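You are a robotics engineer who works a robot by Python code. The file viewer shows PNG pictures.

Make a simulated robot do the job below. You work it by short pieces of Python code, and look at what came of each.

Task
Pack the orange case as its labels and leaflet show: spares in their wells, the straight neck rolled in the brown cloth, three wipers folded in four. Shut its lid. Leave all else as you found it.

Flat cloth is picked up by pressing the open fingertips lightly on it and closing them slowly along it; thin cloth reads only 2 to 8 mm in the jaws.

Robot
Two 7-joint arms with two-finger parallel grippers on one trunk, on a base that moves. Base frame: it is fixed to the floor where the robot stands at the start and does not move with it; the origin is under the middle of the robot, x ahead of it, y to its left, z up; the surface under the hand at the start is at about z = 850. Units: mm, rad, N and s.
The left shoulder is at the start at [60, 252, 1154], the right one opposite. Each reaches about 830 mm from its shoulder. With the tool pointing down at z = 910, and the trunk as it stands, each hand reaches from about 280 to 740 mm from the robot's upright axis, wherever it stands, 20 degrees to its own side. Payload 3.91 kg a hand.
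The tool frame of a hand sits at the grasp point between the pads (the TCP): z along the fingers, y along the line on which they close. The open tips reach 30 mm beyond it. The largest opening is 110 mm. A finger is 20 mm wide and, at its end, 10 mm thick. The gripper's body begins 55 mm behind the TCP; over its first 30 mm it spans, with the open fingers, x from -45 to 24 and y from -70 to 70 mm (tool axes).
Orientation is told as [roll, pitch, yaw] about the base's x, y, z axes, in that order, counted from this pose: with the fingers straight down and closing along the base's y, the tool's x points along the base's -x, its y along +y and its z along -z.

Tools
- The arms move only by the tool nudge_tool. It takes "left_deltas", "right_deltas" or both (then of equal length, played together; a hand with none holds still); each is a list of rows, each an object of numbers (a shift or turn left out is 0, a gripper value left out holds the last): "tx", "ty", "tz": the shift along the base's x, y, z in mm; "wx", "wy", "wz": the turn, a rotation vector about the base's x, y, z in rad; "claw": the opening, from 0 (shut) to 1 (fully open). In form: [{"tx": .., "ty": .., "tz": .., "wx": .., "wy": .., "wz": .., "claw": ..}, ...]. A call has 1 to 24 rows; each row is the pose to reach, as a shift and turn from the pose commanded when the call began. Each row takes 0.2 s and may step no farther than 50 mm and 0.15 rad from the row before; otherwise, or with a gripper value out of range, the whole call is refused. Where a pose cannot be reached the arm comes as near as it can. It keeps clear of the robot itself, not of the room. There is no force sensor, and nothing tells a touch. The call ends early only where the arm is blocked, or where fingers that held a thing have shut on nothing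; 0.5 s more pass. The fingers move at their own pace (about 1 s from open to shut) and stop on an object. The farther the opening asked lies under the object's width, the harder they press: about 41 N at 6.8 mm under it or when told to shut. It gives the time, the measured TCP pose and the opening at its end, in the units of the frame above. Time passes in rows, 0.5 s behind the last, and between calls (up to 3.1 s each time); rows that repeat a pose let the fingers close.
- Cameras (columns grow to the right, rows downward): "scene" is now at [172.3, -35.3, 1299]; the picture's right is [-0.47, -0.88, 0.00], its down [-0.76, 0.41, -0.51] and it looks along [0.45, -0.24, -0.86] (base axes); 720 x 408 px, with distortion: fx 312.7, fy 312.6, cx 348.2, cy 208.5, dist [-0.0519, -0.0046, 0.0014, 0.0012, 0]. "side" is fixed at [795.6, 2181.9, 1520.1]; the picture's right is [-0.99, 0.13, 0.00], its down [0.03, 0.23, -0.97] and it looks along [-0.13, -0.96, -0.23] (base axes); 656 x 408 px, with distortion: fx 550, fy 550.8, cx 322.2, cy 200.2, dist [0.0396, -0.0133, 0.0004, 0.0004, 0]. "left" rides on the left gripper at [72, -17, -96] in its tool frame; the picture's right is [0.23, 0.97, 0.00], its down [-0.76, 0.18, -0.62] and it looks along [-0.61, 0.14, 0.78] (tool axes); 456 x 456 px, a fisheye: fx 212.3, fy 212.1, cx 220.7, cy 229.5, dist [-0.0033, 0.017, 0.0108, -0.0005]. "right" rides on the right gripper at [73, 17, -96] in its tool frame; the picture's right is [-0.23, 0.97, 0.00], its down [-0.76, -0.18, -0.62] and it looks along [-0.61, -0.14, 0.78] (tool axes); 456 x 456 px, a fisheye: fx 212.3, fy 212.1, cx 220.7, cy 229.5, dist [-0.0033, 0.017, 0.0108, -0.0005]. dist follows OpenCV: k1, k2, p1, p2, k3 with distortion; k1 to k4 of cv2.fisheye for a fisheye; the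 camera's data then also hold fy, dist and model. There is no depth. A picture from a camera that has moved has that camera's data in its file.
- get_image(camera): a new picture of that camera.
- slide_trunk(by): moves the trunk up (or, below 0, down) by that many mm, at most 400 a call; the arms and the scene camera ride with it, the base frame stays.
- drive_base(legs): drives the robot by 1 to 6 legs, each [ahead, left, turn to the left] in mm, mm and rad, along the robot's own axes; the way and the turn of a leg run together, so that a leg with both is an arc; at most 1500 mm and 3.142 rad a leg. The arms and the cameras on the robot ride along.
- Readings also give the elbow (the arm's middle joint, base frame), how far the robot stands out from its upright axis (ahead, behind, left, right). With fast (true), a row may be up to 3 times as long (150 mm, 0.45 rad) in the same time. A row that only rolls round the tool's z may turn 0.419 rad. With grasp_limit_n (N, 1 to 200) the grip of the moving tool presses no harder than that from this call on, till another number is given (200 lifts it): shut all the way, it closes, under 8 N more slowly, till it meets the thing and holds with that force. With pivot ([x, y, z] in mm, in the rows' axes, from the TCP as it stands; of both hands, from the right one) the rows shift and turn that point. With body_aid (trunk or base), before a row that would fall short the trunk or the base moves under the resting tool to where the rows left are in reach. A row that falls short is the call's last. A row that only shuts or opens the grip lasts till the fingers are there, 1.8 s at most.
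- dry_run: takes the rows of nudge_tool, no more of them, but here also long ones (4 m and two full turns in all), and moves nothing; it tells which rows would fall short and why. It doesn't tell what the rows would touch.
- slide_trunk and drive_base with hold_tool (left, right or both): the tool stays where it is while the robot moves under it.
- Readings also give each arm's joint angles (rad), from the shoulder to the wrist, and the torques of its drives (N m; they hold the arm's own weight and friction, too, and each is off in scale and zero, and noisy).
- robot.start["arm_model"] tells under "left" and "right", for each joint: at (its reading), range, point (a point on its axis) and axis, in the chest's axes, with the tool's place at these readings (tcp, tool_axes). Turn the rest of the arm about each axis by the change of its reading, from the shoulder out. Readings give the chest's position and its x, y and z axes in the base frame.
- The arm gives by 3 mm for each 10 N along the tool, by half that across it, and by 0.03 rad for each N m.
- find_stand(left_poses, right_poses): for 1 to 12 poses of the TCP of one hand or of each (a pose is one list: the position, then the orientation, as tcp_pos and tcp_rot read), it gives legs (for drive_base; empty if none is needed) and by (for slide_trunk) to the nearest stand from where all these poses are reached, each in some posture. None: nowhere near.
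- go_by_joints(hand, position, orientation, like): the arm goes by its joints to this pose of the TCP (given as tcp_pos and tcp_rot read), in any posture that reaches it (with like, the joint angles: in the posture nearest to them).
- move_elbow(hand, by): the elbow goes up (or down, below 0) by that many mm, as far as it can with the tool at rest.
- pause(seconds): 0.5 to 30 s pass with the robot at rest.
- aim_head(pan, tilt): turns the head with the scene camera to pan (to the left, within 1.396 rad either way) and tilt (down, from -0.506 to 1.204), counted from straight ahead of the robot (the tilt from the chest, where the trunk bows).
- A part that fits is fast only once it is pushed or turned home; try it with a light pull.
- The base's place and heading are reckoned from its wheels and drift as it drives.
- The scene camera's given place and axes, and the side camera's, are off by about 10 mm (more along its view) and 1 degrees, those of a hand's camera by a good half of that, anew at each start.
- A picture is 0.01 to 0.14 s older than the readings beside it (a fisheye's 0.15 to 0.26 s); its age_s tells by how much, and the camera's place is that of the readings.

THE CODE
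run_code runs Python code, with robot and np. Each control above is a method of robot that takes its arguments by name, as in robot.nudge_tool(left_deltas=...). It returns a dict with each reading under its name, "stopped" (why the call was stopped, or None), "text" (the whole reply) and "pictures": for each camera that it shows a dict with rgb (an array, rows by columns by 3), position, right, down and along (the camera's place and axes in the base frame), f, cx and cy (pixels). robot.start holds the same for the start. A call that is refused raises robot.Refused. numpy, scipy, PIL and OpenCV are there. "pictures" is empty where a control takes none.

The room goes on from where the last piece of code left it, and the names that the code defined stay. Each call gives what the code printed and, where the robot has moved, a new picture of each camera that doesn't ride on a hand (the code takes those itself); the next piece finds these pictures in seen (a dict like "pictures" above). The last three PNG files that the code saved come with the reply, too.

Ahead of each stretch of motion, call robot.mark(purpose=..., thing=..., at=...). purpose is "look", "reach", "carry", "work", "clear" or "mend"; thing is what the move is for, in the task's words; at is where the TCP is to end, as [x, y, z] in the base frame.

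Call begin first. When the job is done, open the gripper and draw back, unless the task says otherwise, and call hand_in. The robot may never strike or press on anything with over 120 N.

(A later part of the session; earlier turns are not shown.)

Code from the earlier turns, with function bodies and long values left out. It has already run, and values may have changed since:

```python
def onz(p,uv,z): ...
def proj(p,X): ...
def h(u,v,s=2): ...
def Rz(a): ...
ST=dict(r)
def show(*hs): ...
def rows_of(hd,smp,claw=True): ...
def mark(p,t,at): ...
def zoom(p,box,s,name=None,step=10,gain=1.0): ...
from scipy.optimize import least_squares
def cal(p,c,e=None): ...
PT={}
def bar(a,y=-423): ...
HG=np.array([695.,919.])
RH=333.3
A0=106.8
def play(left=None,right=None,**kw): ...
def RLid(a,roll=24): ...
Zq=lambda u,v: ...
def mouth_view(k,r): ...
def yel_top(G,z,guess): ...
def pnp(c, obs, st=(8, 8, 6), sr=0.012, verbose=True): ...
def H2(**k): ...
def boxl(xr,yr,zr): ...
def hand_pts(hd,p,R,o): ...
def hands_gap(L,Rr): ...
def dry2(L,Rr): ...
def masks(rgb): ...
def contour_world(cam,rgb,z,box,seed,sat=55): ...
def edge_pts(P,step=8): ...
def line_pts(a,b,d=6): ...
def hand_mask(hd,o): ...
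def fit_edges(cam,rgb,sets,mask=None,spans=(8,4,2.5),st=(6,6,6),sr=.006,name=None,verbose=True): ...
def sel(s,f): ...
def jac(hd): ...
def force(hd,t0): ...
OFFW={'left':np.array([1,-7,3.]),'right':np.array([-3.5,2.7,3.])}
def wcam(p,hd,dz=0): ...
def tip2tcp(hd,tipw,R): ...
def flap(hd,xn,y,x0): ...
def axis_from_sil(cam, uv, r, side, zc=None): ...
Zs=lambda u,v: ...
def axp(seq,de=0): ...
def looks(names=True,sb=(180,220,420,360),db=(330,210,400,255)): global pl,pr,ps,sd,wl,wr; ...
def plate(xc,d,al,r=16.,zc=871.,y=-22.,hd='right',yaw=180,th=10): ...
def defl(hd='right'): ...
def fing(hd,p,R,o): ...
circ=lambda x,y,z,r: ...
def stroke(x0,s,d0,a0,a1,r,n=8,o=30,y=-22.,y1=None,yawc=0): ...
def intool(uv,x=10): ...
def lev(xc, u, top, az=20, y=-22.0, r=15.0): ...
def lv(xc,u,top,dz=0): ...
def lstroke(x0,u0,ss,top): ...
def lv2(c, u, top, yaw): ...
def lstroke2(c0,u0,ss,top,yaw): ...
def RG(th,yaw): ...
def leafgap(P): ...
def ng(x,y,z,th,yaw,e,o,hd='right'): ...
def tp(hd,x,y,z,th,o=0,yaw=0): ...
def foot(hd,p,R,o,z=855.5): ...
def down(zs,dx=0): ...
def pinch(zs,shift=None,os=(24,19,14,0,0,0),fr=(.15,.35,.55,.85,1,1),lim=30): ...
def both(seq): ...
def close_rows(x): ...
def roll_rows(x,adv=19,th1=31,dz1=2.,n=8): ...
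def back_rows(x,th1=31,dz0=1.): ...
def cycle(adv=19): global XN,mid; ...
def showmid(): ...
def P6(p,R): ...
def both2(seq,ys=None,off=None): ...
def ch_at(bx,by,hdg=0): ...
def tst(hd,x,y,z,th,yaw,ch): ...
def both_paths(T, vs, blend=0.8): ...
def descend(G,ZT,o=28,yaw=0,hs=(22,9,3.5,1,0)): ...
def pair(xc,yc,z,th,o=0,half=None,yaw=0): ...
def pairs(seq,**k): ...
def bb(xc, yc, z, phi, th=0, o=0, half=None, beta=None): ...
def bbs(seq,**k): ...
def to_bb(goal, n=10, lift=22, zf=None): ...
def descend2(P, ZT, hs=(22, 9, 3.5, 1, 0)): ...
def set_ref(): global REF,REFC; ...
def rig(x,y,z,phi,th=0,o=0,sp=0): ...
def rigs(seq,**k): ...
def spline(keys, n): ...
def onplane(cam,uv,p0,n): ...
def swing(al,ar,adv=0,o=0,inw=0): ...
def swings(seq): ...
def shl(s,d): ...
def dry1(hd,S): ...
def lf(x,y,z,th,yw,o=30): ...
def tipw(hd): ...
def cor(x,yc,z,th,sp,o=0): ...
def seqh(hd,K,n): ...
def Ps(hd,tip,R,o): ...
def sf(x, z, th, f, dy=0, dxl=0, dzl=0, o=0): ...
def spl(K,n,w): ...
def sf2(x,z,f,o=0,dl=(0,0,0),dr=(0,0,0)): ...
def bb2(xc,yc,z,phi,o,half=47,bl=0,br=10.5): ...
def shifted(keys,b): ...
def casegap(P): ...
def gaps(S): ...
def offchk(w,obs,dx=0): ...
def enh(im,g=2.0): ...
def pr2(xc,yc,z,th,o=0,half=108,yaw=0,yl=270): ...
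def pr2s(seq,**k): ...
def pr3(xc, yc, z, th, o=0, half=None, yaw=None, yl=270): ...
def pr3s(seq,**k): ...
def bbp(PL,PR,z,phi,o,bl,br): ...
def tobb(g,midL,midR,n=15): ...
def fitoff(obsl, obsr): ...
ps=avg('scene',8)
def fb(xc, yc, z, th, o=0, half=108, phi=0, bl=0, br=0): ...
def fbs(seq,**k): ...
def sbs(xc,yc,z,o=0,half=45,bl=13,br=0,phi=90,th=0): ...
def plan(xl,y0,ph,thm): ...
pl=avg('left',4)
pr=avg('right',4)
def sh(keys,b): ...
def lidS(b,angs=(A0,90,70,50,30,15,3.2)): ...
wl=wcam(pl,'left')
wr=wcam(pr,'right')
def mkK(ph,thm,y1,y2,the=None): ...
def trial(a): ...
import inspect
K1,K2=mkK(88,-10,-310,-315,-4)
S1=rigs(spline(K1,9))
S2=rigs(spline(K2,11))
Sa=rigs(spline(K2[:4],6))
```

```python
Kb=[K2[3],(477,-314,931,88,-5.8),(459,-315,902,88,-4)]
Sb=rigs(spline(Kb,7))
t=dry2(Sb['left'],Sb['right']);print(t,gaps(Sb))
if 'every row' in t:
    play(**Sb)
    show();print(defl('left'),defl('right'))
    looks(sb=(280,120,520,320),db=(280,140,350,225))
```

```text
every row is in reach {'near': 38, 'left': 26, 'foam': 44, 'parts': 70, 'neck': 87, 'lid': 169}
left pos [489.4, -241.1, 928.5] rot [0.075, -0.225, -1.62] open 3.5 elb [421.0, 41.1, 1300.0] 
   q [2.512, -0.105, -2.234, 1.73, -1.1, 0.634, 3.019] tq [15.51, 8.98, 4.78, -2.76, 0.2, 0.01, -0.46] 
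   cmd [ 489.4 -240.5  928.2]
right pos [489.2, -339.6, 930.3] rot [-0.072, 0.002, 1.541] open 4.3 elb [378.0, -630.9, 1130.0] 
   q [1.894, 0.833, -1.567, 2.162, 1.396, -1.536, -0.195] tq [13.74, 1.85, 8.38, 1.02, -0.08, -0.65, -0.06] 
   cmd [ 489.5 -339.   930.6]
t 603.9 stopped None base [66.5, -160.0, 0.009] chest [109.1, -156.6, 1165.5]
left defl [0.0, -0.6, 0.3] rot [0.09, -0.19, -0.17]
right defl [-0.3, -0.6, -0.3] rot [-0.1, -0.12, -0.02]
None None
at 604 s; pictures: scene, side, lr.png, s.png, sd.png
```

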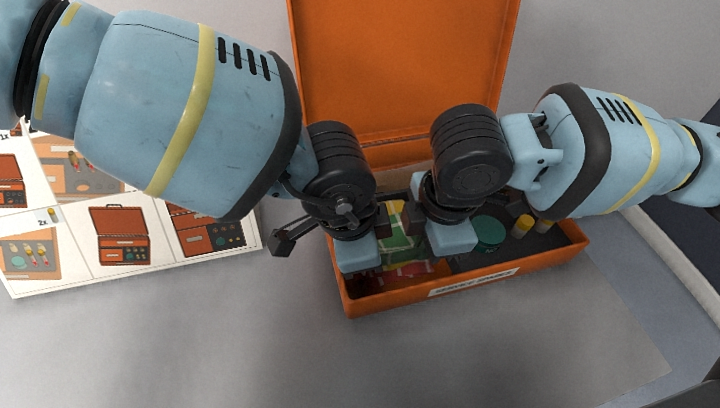

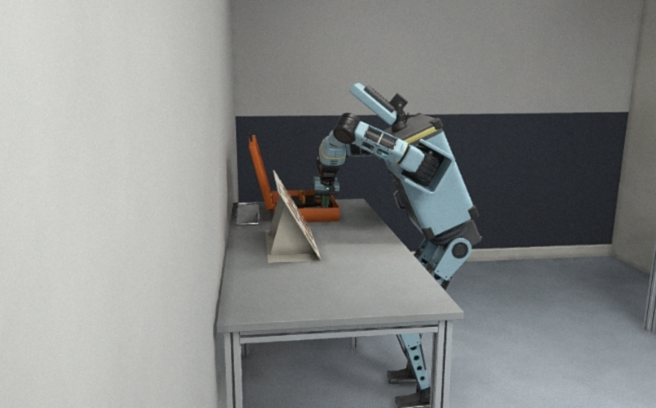

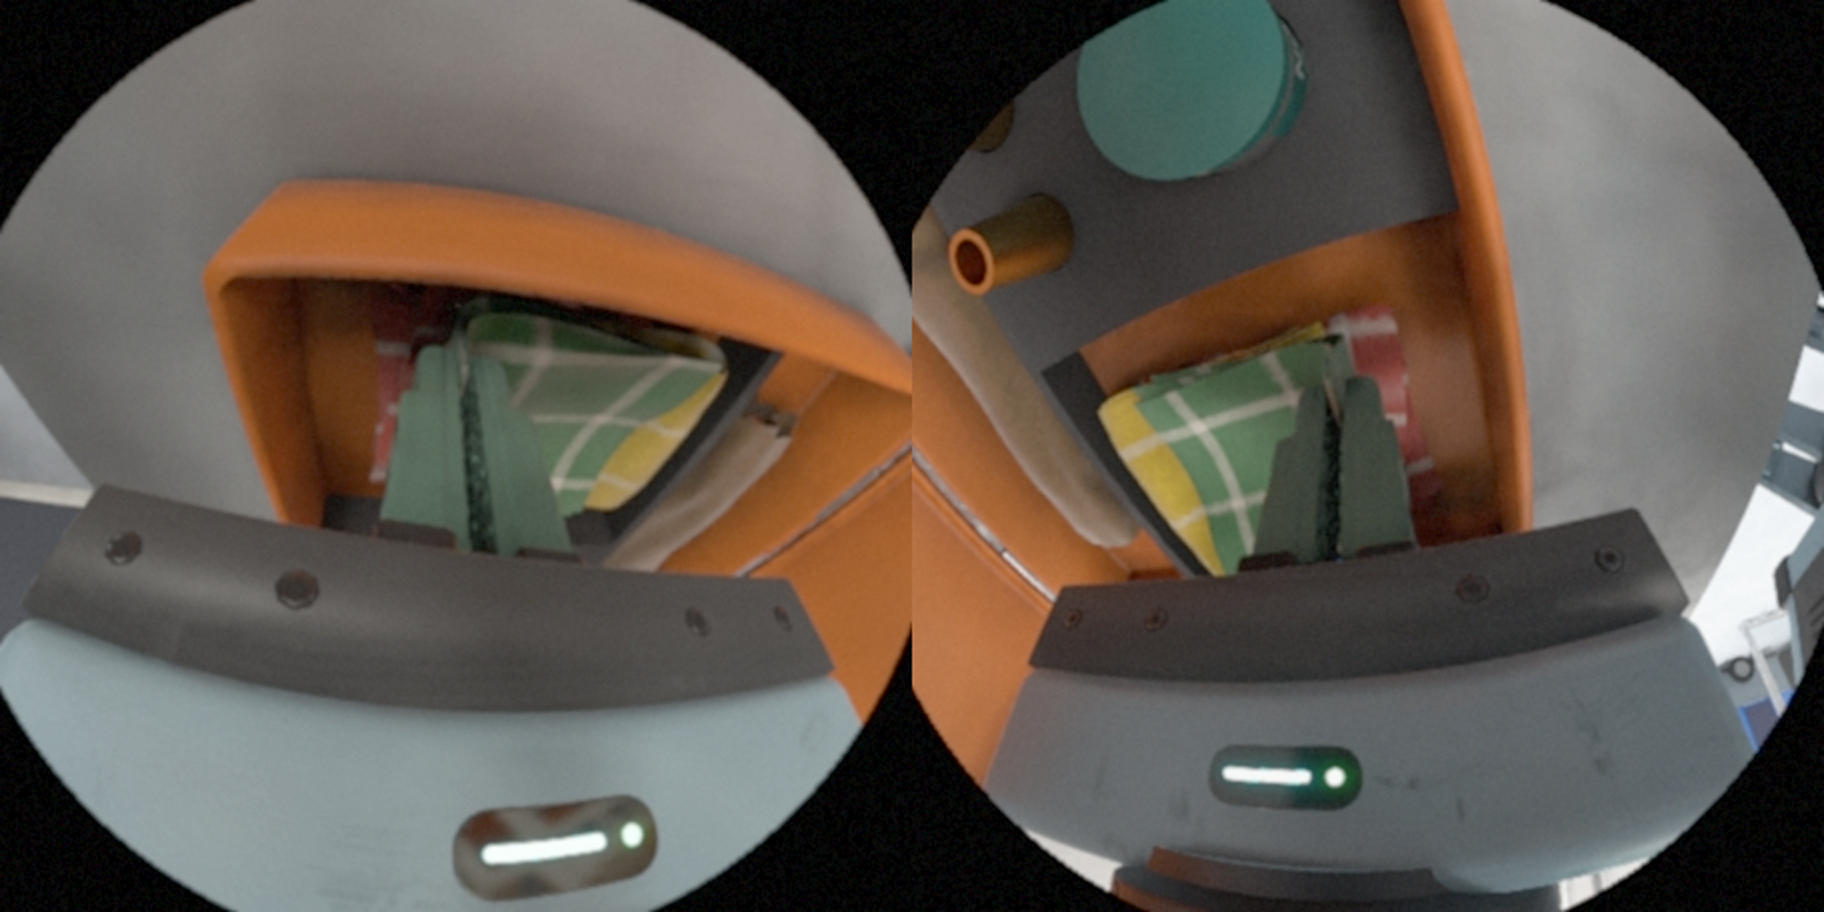

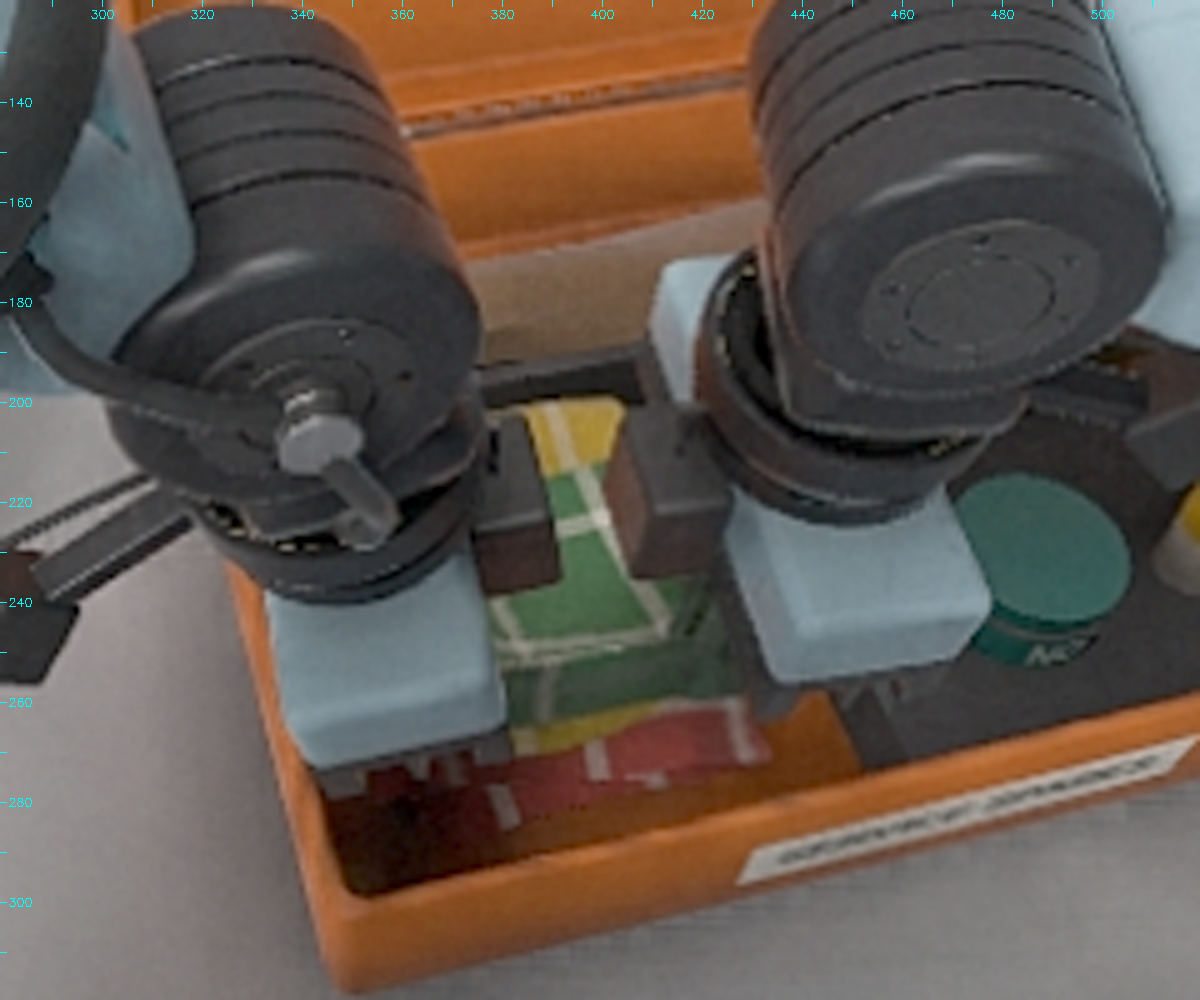

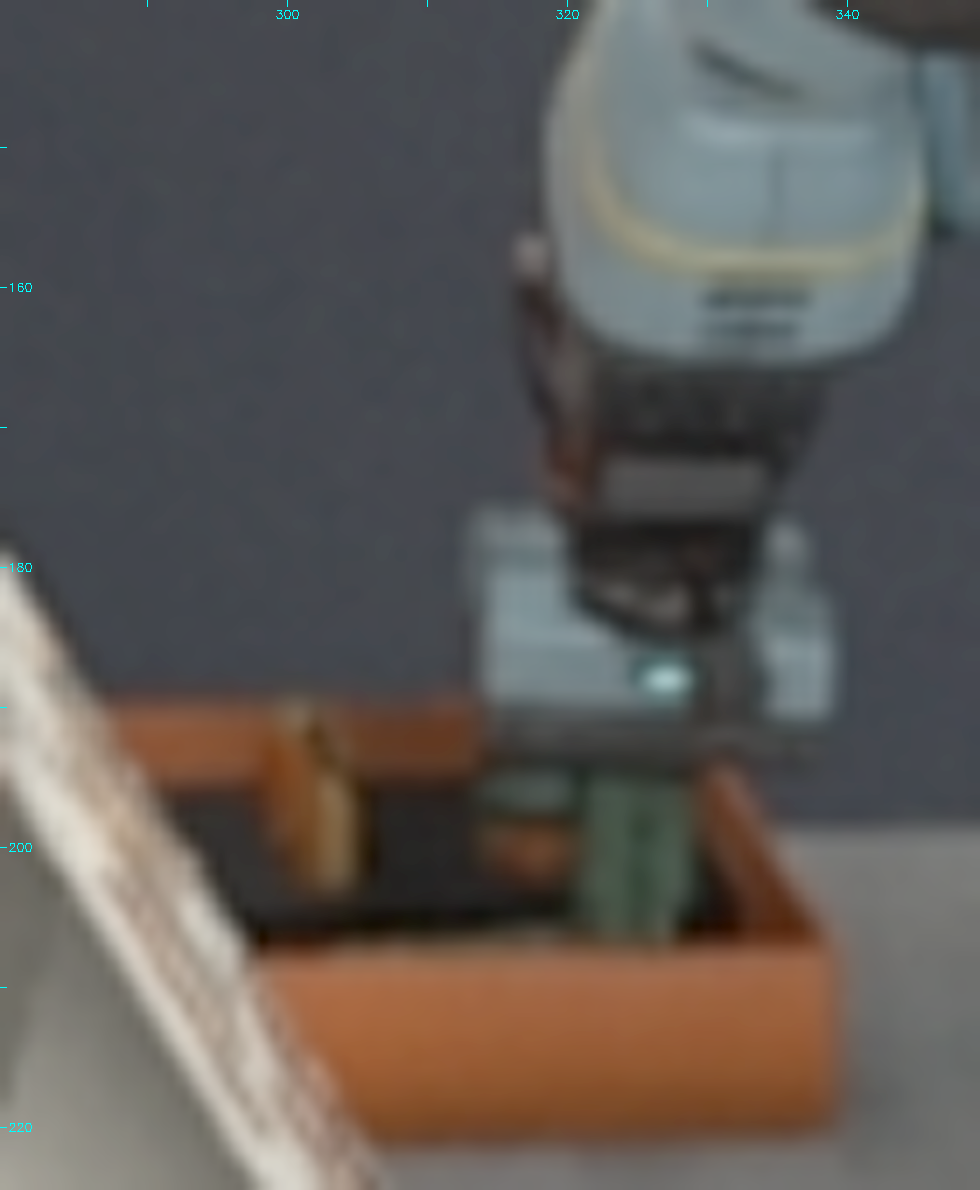

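```python
seq=[(458,-315,903,88,-4,19),(452,-315,907,87,-3.5,19),(444,-315,915,85.5,-2.5,19),(441,-315,935,84,-2,19),(444,-315,968,83,-2,19),(448,-315,1000,83,-2,19),(450,-315,1015,83,-2,19)]
Sc=rigs(seq)
t=dry2(Sc['left'],Sc['right']);print(t,gaps(Sc))
if 'every row' in t:
    mark('clear','green wiper',Sc['right'][-1][0])
    play(**Sc)
    show()
    looks(sb=(280,120,520,320),db=(280,140,350,225))
```

```text
every row is in reach {'near': 20, 'left': 26, 'foam': 44, 'parts': 69, 'neck': 100, 'lid': 192}
left pos [486.6, -240.5, 1041.8] rot [0.033, -0.227, -1.693] open 19.5 elb [406.1, 79.8, 1337.1] 
   q [2.608, 0.024, -2.019, 1.689, -0.911, 0.923, 2.805] tq [15.79, 8.03, 6.51, -3.3, 0.29, -0.62, -0.48] 
   cmd [ 485.7 -240.8 1041.2]
right pos [477.9, -339.5, 1043.2] rot [-0.035, 0.002, 1.454] open 19.1 elb [380.1, -629.1, 1182.1] 
   q [2.08, 0.82, -1.412, 2.155, 1.7, -1.719, -0.096] tq [13.42, -0.44, 8.42, -0.62, 0.02, -0.19, -0.02] 
   cmd [ 477.9 -338.7 1043.7]
t 605.8 stopped None base [66.5, -160.1, 0.009] chest [109.0, -156.7, 1166.5]
at 606 s; pictures: scene, side, lr.png, s.png, sd.png
```

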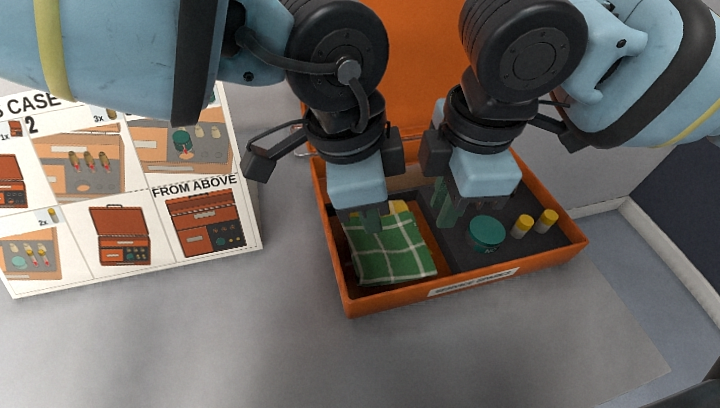

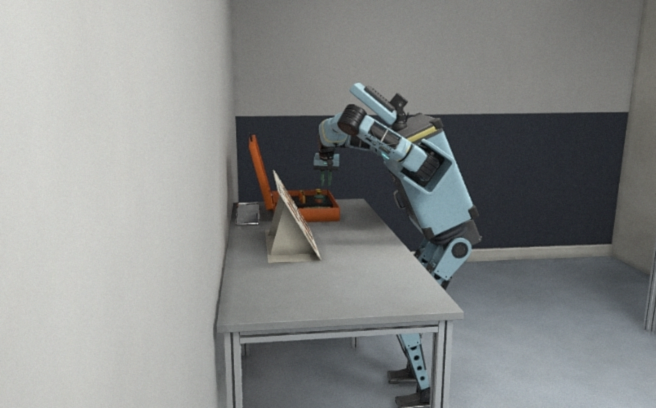

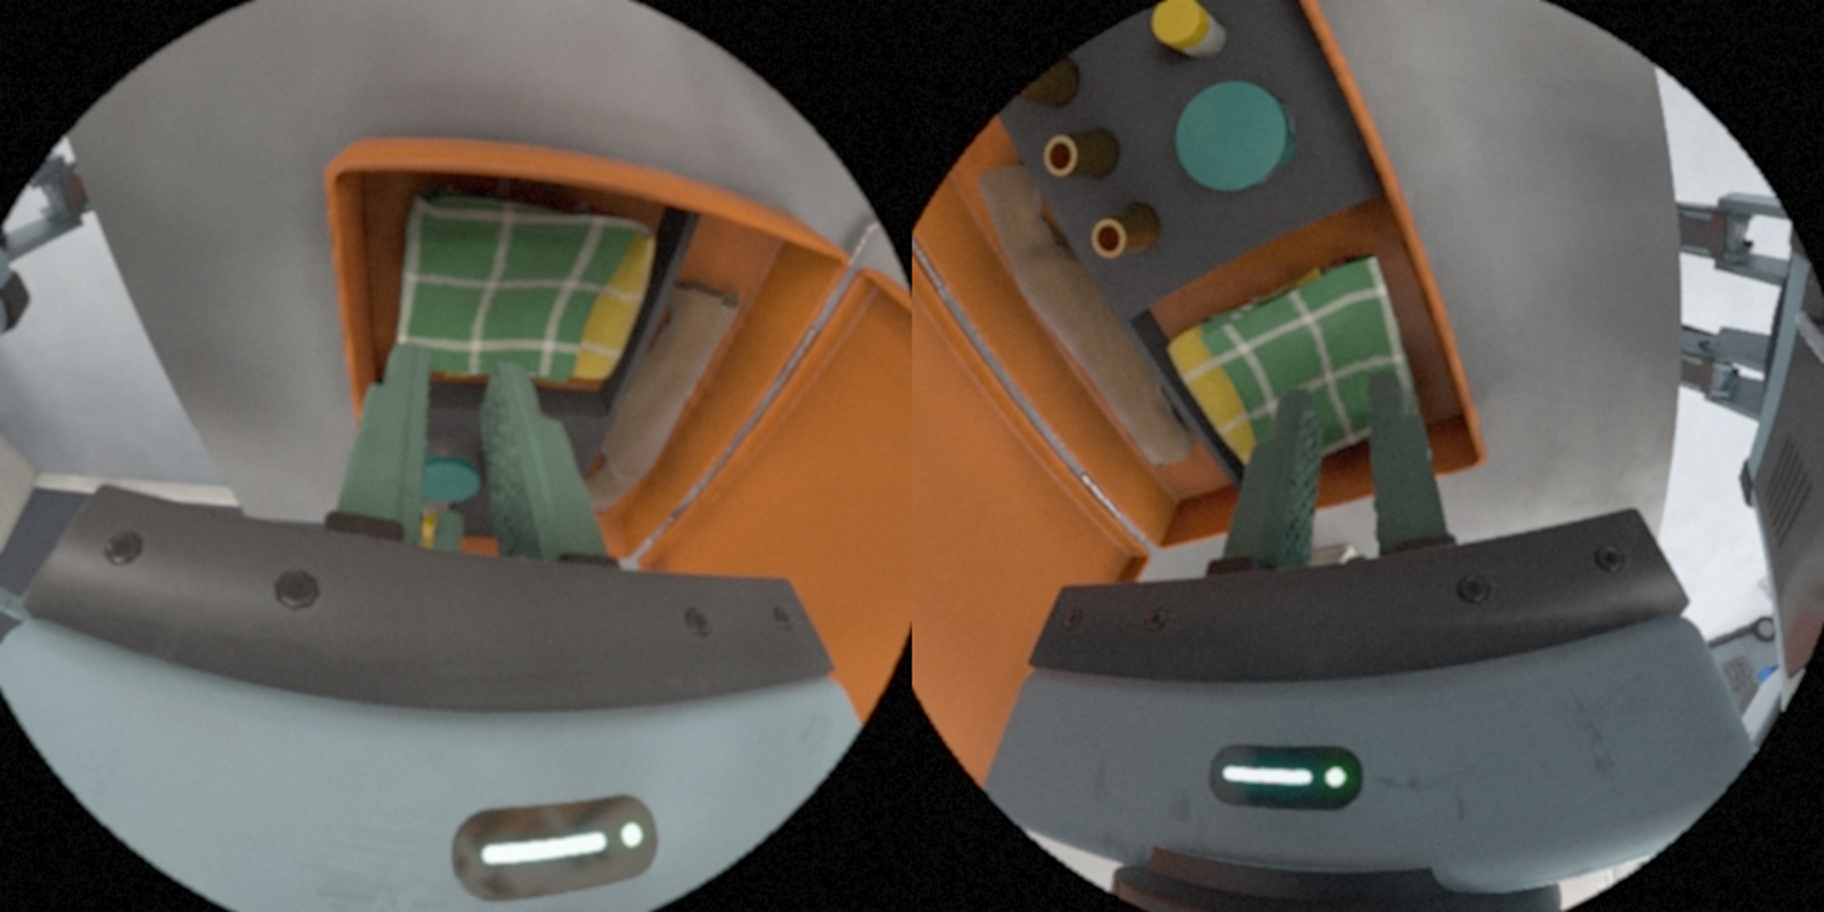

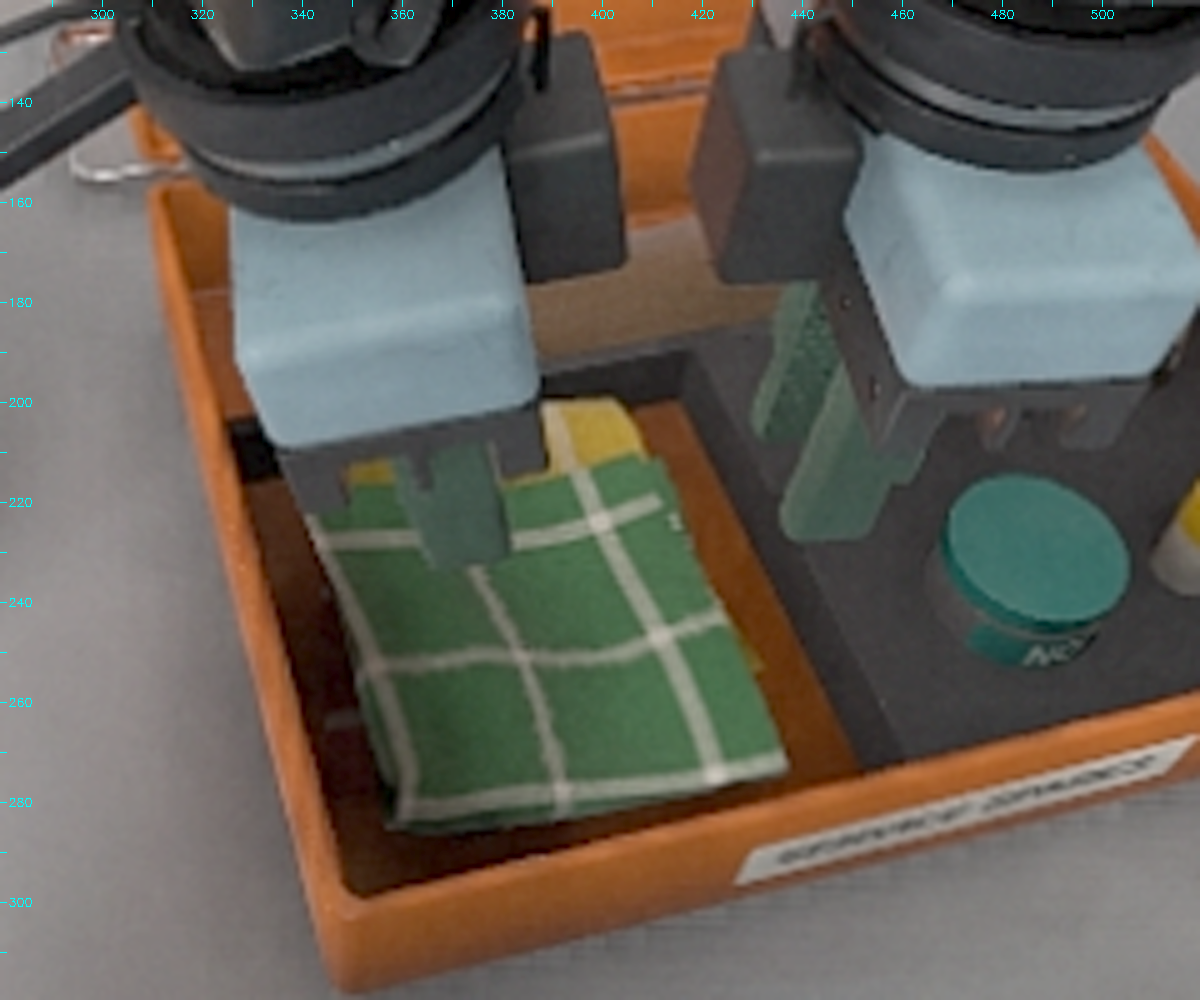

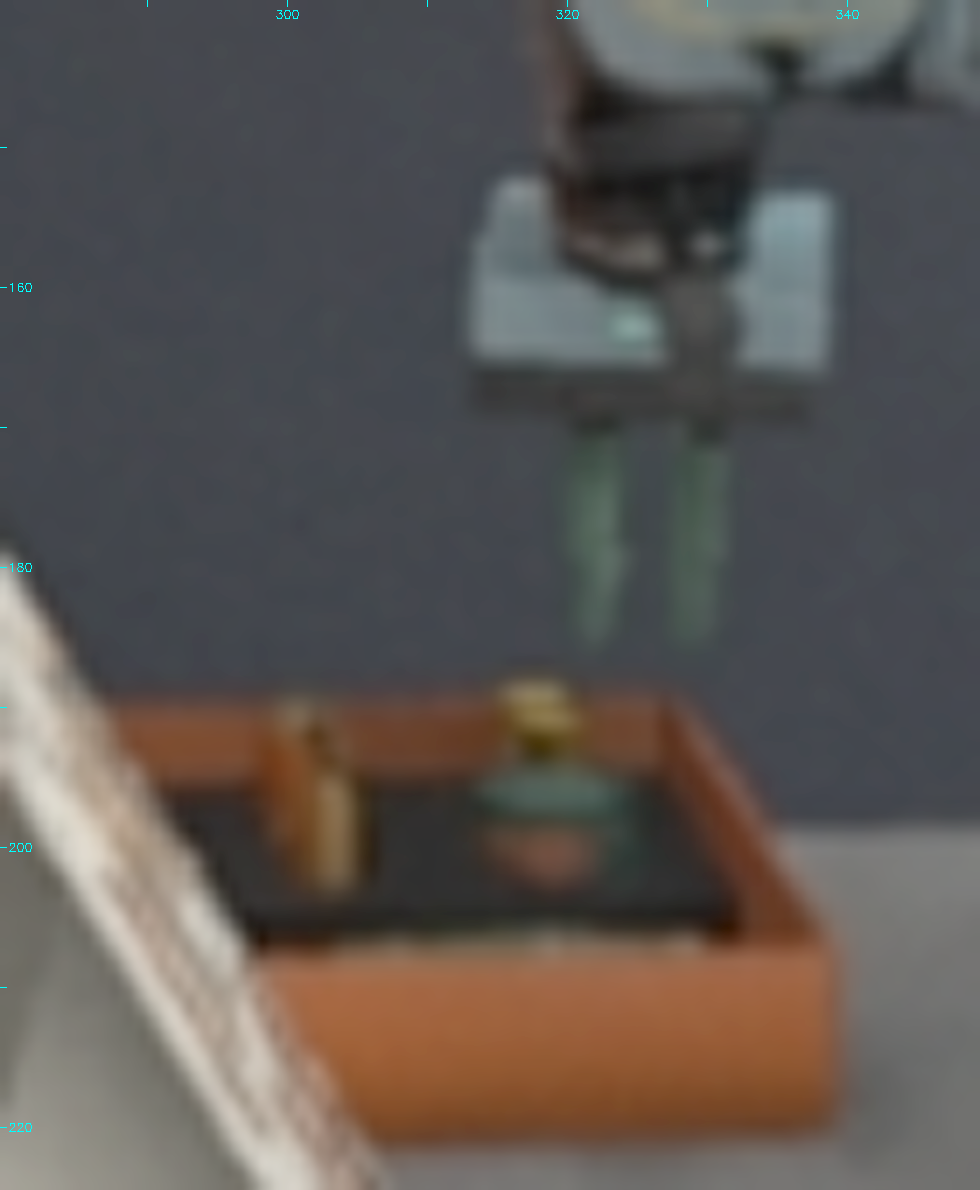

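```python
print({k:np.round(v,1).tolist() for k,v in PT.items()})
print(HG,RH,A0,OFFW)
for k in PT:
    for n,w,dx in(('L',wl,0),('R',wr,912)):
        try:
            u=np.array(proj(w,PT[k])).ravel()
            if 0<u[0]<456 and 0<u[1]<456: print(k,n,(u*2+[dx+.5,.5]).round(0))
        except Exception as e: print(e);break
print(ST['text'])
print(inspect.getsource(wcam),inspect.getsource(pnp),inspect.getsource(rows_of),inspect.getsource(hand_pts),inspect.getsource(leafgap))
```

```text
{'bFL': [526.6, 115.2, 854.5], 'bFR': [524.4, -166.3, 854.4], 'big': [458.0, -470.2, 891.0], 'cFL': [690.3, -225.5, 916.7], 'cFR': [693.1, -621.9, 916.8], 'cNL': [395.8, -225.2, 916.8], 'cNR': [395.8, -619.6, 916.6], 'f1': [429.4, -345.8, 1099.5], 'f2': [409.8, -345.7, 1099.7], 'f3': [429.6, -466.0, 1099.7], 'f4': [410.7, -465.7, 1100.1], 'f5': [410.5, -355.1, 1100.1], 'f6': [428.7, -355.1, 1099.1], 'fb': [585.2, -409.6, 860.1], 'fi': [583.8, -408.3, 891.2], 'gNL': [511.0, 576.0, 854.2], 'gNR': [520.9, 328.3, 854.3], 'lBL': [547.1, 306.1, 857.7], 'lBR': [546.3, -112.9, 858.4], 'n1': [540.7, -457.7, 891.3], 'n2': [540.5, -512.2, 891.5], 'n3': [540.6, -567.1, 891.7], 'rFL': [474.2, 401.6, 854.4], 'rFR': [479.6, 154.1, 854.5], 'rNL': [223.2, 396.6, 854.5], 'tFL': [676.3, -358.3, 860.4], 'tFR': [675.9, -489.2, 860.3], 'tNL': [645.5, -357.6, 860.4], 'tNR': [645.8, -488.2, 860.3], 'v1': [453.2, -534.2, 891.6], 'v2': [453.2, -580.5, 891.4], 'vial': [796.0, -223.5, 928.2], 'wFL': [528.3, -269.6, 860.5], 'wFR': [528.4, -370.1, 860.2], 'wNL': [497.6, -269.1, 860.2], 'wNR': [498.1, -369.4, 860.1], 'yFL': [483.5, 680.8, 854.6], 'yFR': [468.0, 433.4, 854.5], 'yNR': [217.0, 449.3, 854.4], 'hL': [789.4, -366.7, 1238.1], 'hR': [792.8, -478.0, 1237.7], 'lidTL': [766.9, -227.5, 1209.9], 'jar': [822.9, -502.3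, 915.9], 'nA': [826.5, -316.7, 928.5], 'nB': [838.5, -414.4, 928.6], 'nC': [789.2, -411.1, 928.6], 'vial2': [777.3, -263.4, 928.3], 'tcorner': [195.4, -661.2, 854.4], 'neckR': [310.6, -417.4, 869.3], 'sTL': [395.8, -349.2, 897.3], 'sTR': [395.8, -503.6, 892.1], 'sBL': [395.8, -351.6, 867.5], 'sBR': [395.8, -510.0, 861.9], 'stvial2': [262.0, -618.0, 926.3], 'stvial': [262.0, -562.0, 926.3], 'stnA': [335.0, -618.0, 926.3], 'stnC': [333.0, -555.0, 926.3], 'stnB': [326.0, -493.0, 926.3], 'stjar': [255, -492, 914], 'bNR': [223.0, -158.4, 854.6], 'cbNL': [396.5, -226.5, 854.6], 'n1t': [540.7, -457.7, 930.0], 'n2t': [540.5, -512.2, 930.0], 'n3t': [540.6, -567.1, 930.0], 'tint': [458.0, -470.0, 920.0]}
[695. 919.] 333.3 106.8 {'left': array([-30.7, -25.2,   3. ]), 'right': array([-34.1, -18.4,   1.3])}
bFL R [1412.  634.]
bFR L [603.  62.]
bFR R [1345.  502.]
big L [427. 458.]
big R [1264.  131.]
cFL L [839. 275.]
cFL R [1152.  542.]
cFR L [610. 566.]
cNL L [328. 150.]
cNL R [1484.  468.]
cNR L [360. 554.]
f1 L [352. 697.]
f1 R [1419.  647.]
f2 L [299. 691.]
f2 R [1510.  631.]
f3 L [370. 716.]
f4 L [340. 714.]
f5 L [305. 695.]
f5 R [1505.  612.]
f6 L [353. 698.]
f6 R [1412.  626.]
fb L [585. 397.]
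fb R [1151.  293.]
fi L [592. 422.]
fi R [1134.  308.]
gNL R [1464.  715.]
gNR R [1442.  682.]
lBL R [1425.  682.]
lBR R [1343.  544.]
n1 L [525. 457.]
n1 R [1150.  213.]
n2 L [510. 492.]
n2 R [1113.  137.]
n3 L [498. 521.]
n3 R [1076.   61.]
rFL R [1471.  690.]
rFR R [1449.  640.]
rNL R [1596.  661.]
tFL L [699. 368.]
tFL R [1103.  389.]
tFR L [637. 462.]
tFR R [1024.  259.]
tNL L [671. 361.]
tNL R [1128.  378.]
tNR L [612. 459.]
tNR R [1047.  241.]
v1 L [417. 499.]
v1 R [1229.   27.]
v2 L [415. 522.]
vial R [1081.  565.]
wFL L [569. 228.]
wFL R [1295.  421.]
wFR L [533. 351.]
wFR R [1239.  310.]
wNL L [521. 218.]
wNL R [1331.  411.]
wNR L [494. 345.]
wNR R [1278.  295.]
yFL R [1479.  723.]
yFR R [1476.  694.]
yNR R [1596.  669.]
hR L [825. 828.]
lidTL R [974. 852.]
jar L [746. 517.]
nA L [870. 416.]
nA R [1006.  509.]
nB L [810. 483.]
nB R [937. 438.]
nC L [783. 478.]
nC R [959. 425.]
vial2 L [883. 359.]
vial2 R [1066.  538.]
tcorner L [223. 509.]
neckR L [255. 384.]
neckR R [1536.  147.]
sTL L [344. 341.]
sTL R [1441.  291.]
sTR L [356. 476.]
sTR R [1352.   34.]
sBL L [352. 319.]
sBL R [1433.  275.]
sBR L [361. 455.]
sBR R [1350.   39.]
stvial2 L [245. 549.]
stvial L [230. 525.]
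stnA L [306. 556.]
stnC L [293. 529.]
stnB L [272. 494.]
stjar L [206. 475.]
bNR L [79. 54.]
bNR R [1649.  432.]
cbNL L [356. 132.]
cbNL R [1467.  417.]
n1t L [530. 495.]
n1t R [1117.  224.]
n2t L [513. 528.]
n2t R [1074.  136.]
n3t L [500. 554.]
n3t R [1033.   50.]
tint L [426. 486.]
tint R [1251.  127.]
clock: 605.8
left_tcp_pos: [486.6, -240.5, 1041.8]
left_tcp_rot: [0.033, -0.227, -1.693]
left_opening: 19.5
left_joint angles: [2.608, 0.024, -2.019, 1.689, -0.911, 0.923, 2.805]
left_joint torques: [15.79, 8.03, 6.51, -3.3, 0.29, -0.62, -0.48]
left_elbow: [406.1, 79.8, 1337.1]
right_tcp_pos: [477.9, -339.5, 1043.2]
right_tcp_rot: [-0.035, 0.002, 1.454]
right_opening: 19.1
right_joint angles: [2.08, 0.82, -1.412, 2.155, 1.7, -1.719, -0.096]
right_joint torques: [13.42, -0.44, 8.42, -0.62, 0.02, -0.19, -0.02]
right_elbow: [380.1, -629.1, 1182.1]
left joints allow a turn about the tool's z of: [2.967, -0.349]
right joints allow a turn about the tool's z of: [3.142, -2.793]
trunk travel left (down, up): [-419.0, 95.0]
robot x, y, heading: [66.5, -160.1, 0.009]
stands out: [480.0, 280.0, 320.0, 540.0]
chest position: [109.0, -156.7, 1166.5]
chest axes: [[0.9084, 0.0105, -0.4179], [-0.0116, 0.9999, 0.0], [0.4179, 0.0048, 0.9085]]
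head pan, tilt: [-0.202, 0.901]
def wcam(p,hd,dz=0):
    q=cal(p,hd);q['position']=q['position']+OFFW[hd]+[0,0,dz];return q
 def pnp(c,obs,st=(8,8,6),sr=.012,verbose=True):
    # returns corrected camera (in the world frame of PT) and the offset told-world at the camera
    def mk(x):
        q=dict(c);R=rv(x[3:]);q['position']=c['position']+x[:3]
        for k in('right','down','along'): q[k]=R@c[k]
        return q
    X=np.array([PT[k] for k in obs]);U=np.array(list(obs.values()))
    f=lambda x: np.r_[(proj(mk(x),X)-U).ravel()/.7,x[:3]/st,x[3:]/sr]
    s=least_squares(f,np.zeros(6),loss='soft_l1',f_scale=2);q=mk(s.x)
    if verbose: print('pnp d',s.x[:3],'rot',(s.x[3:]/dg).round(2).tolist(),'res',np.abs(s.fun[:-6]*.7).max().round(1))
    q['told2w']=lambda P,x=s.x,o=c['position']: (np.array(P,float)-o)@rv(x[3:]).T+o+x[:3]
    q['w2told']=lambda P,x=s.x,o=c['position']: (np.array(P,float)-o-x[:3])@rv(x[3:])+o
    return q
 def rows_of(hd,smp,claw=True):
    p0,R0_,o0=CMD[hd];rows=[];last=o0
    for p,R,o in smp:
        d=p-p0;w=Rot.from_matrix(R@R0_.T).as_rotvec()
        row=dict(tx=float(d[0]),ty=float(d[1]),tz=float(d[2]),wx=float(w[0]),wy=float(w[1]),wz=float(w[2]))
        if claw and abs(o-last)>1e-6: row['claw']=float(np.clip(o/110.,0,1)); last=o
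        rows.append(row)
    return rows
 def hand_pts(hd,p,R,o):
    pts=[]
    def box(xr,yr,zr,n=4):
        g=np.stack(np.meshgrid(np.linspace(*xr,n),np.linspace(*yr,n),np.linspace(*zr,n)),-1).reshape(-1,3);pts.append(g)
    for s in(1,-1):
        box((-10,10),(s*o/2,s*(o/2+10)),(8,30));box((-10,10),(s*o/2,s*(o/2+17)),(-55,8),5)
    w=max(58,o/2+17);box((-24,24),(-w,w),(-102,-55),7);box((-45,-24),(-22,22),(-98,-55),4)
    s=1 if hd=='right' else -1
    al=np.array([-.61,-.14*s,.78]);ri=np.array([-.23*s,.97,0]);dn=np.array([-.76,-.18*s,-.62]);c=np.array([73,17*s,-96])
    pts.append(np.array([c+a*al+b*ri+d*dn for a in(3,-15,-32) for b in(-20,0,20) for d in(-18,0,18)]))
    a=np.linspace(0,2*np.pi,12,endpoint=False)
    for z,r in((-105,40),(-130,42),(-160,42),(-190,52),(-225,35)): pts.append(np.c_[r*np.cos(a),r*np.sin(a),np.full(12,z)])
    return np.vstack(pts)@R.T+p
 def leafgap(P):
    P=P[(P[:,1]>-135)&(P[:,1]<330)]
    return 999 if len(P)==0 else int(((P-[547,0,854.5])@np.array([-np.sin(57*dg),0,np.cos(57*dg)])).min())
at 606 s; pictures: none, as the robot has not moved
```

```python
zoom(pl,(140,50,456,320),4,'zl.png',gain=1.5)
zoom(pr,(40,20,320,300),4,'zr.png',gain=1.7)
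zoom(ps,(0,80,720,408),2.5 if False else 2,'s.png',gain=1.3)
```

```text
at 606 s; pictures: zl.png, zr.png, s.png
```

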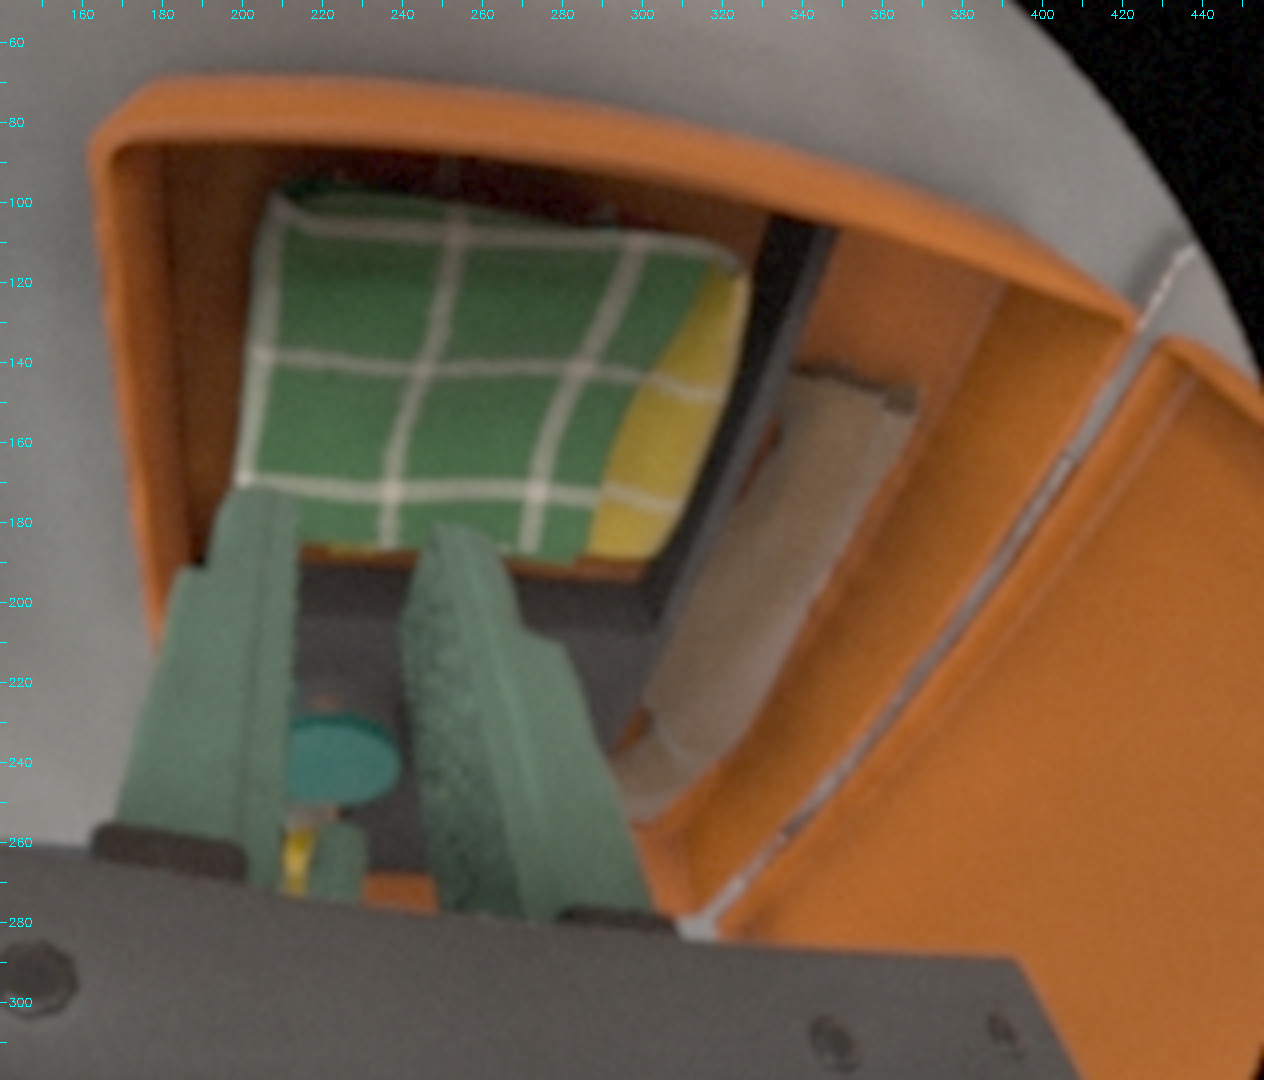

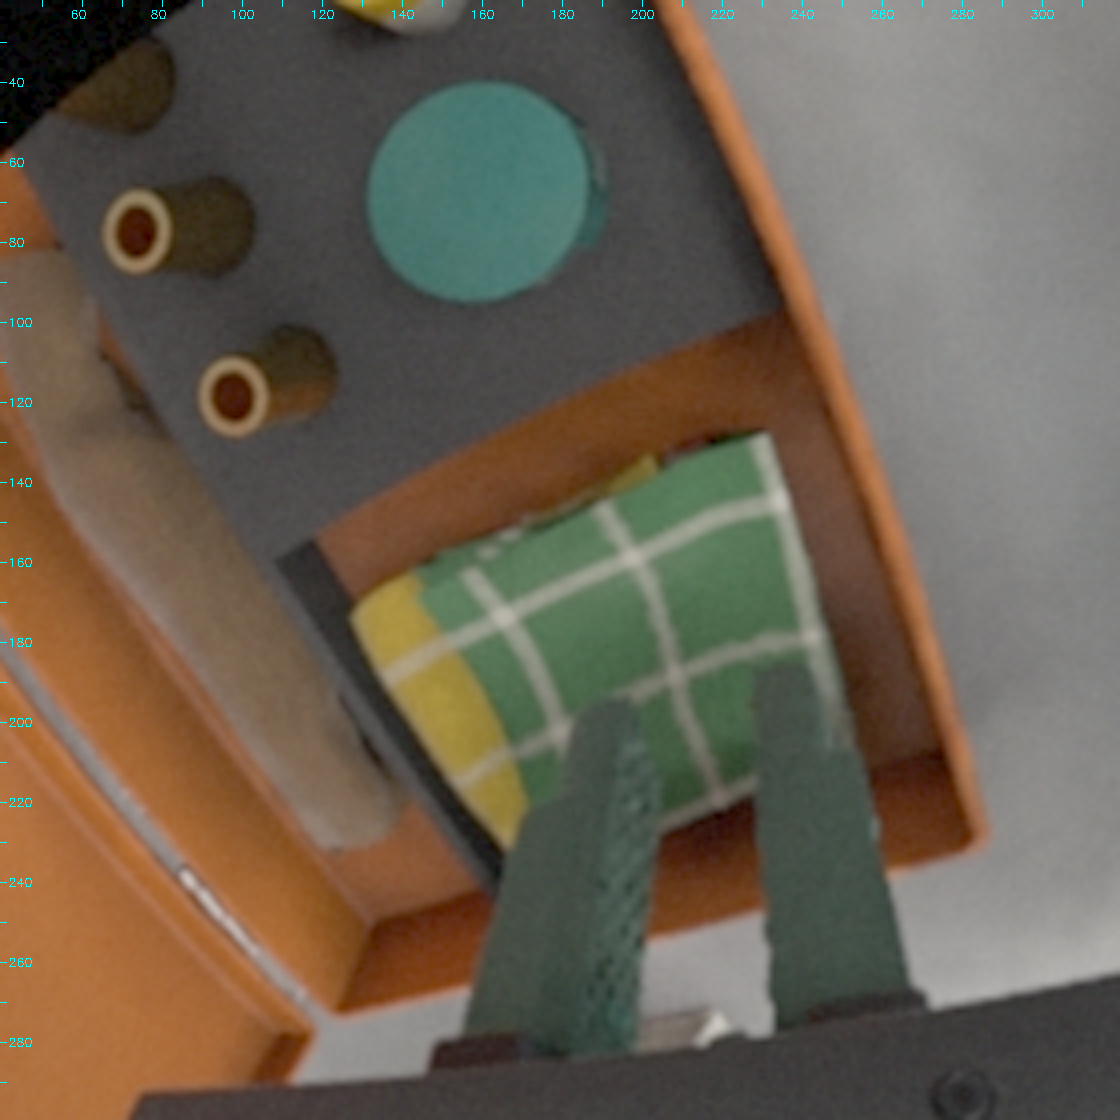

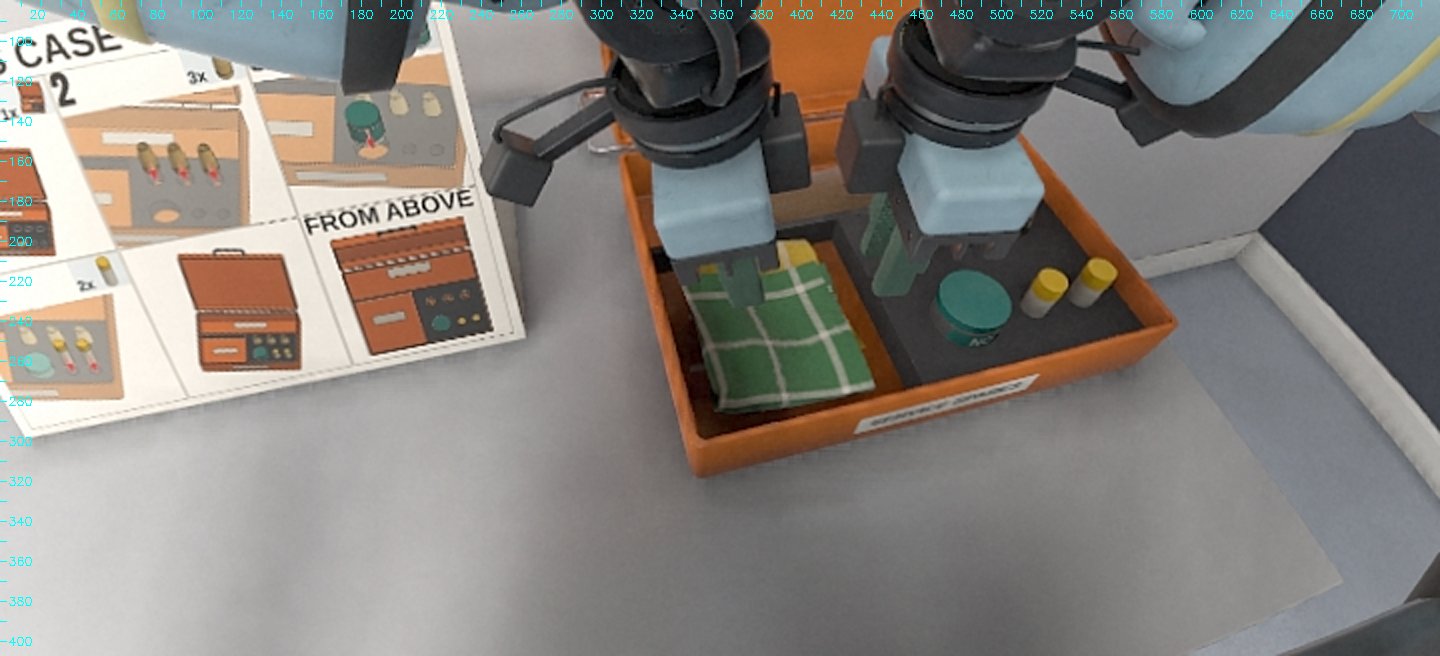

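```python
def fitT(obs):
    # obs: list of (camera in told frame, {name:(u,v)}) -> world = Rz(a)@told + t
    A=[];B=[]
    for cm,o in obs:
        for k,uv in o.items(): A.append(onz(cm,uv,PT[k][2]-2));B.append(PT[k])
    A=np.array(A);B=np.array(B)
    f=lambda x:((A@Rz(x[2]).T+[x[0],x[1],0])-B)[:,:2].ravel()
    s=least_squares(f,[0,0,0],loss='soft_l1',f_scale=2);print('res',s.fun.round(0));return s.x
ol={'cNL':(162.5,81.5),'cFL':(424,131),'fi':(303.5,207.5),'tint':(221.5,240.5)}
orr={'cNL':(286.5,231.5),'cFL':(123,273),'n1t':(98,118.5),'n2t':(73.7,77.3),'tint':(159,67.3),'fi':(108,160)}
osn={'cNL':(347.5,302),'cNR':(588.5,240.5),'cFL':(309.5,157),'lBR':(262.5,248.5),'tcorner':(671,370.5),'cbNL':(348.5,318.5)}
b0=np.array([66.5,-160.1,0])
for nm,obs in(('L',[(cal(pl,'left'),ol)]),('R',[(cal(pr,'right'),orr)]),('S',[(cal(ps,'scene'),osn)])):
    x=fitT(obs);print(nm,'true base',(Rz(x[2])@b0+[x[0],x[1],0]).round(1),'heading',round(.009+x[2],4))
def relS(b,hh,bt_=(66.5,-160.1,.009),angs=(A0,90,70,50,30,15,3.2)):
    T=lambda p:Rz(bt_[2]-hh)@(p-[b[0],b[1],0])+[bt_[0],bt_[1],0]
    out=[];R=RLid(A0);out.append((bar(A0,-424)-R[:,2]*90,R,22))
    for a in angs:
        R=RLid(a);out.append((bar(a,-421)-R[:,2]*15,R,22))
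    out.append((out[-1][0]-R[:,2]*42,R,22))
    return [(T(p),Rz(bt_[2]-hh)@R,o) for p,R,o in out]
for b,hh in(((90,0),0),((80,0),0),((70,0),0),((80,-40),0),((80,-80),0),((80,-40),-.04),((80,-80),-.04),((80,-160),-.04),((80,-120),.1),((80,-160),.2)):
    print(b,hh,dry1('right',relS(b,hh))[:420])
```

```text
res [-1. -3.  1. -4. -0.  2.  1.  8.]
L true base [  39.1 -162.3    0. ] heading -0.0476
res [-1.  1. -1. -2. -1.  1.  1. -0.  0. -0.  2.  0.]
R true base [  36.1 -157.6    0. ] heading -0.0383
res [ 0.  1.  1. -3.  2.  1.  1.  1. -2. -1. -2.  0.]
S true base [  39.3 -153.5    0. ] heading -0.0592
(90, 0) 0 every row is in reach
(80, 0) 0 every row is in reach
(70, 0) 0 every row is in reach
(80, -40) 0 every row is in reach
(80, -80) 0 right hand would fall short: row 7, 8, 9 (row 7: joint 4 at its end (1 is at the shoulder); short by 75.0 mm and 0.035 rad; the last pose is in reach with the trunk moved by -200.0 mm; with body_aid the robot looks for a place from which the rows are in reach)
(80, -40) -0.04 every row is in reach
(80, -80) -0.04 right hand would fall short: row 7, 8, 9 (row 7: joint 4 at its end (1 is at the shoulder); short by 63.0 mm and 0.017 rad; the last pose is in reach with the trunk moved by 50.0 mm; with body_aid the robot looks for a place from which the rows are in reach)
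(80, -160) -0.04 right hand would fall short: row 6, 7, 8, 9 (row 6: joint 4 at its end (1 is at the shoulder); short by 43.0 mm and 0.017 rad; the last pose is in reach with the trunk moved by -250.0 mm; with body_aid the robot looks for a place from which the rows are in reach)
(80, -120) 0.1 right hand would fall short: row 6, 7, 8, 9 (row 6: joint 4 at its end (1 is at the shoulder); short by 45.0 mm and 0.017 rad; the last pose is in reach with the trunk moved by -250.0 mm; with body_aid the robot looks for a place from which the rows are in reach)
(80, -160) 0.2 right hand would fall short: row 6, 7, 8, 9 (row 6: joint 4 at its end (1 is at the shoulder); short by 86.0 mm and 0.035 rad; the last pose is in reach with the trunk moved by -250.0 mm; with body_aid the robot looks for a place from which the rows are in reach)
at 606 s; pictures: scene, side
```

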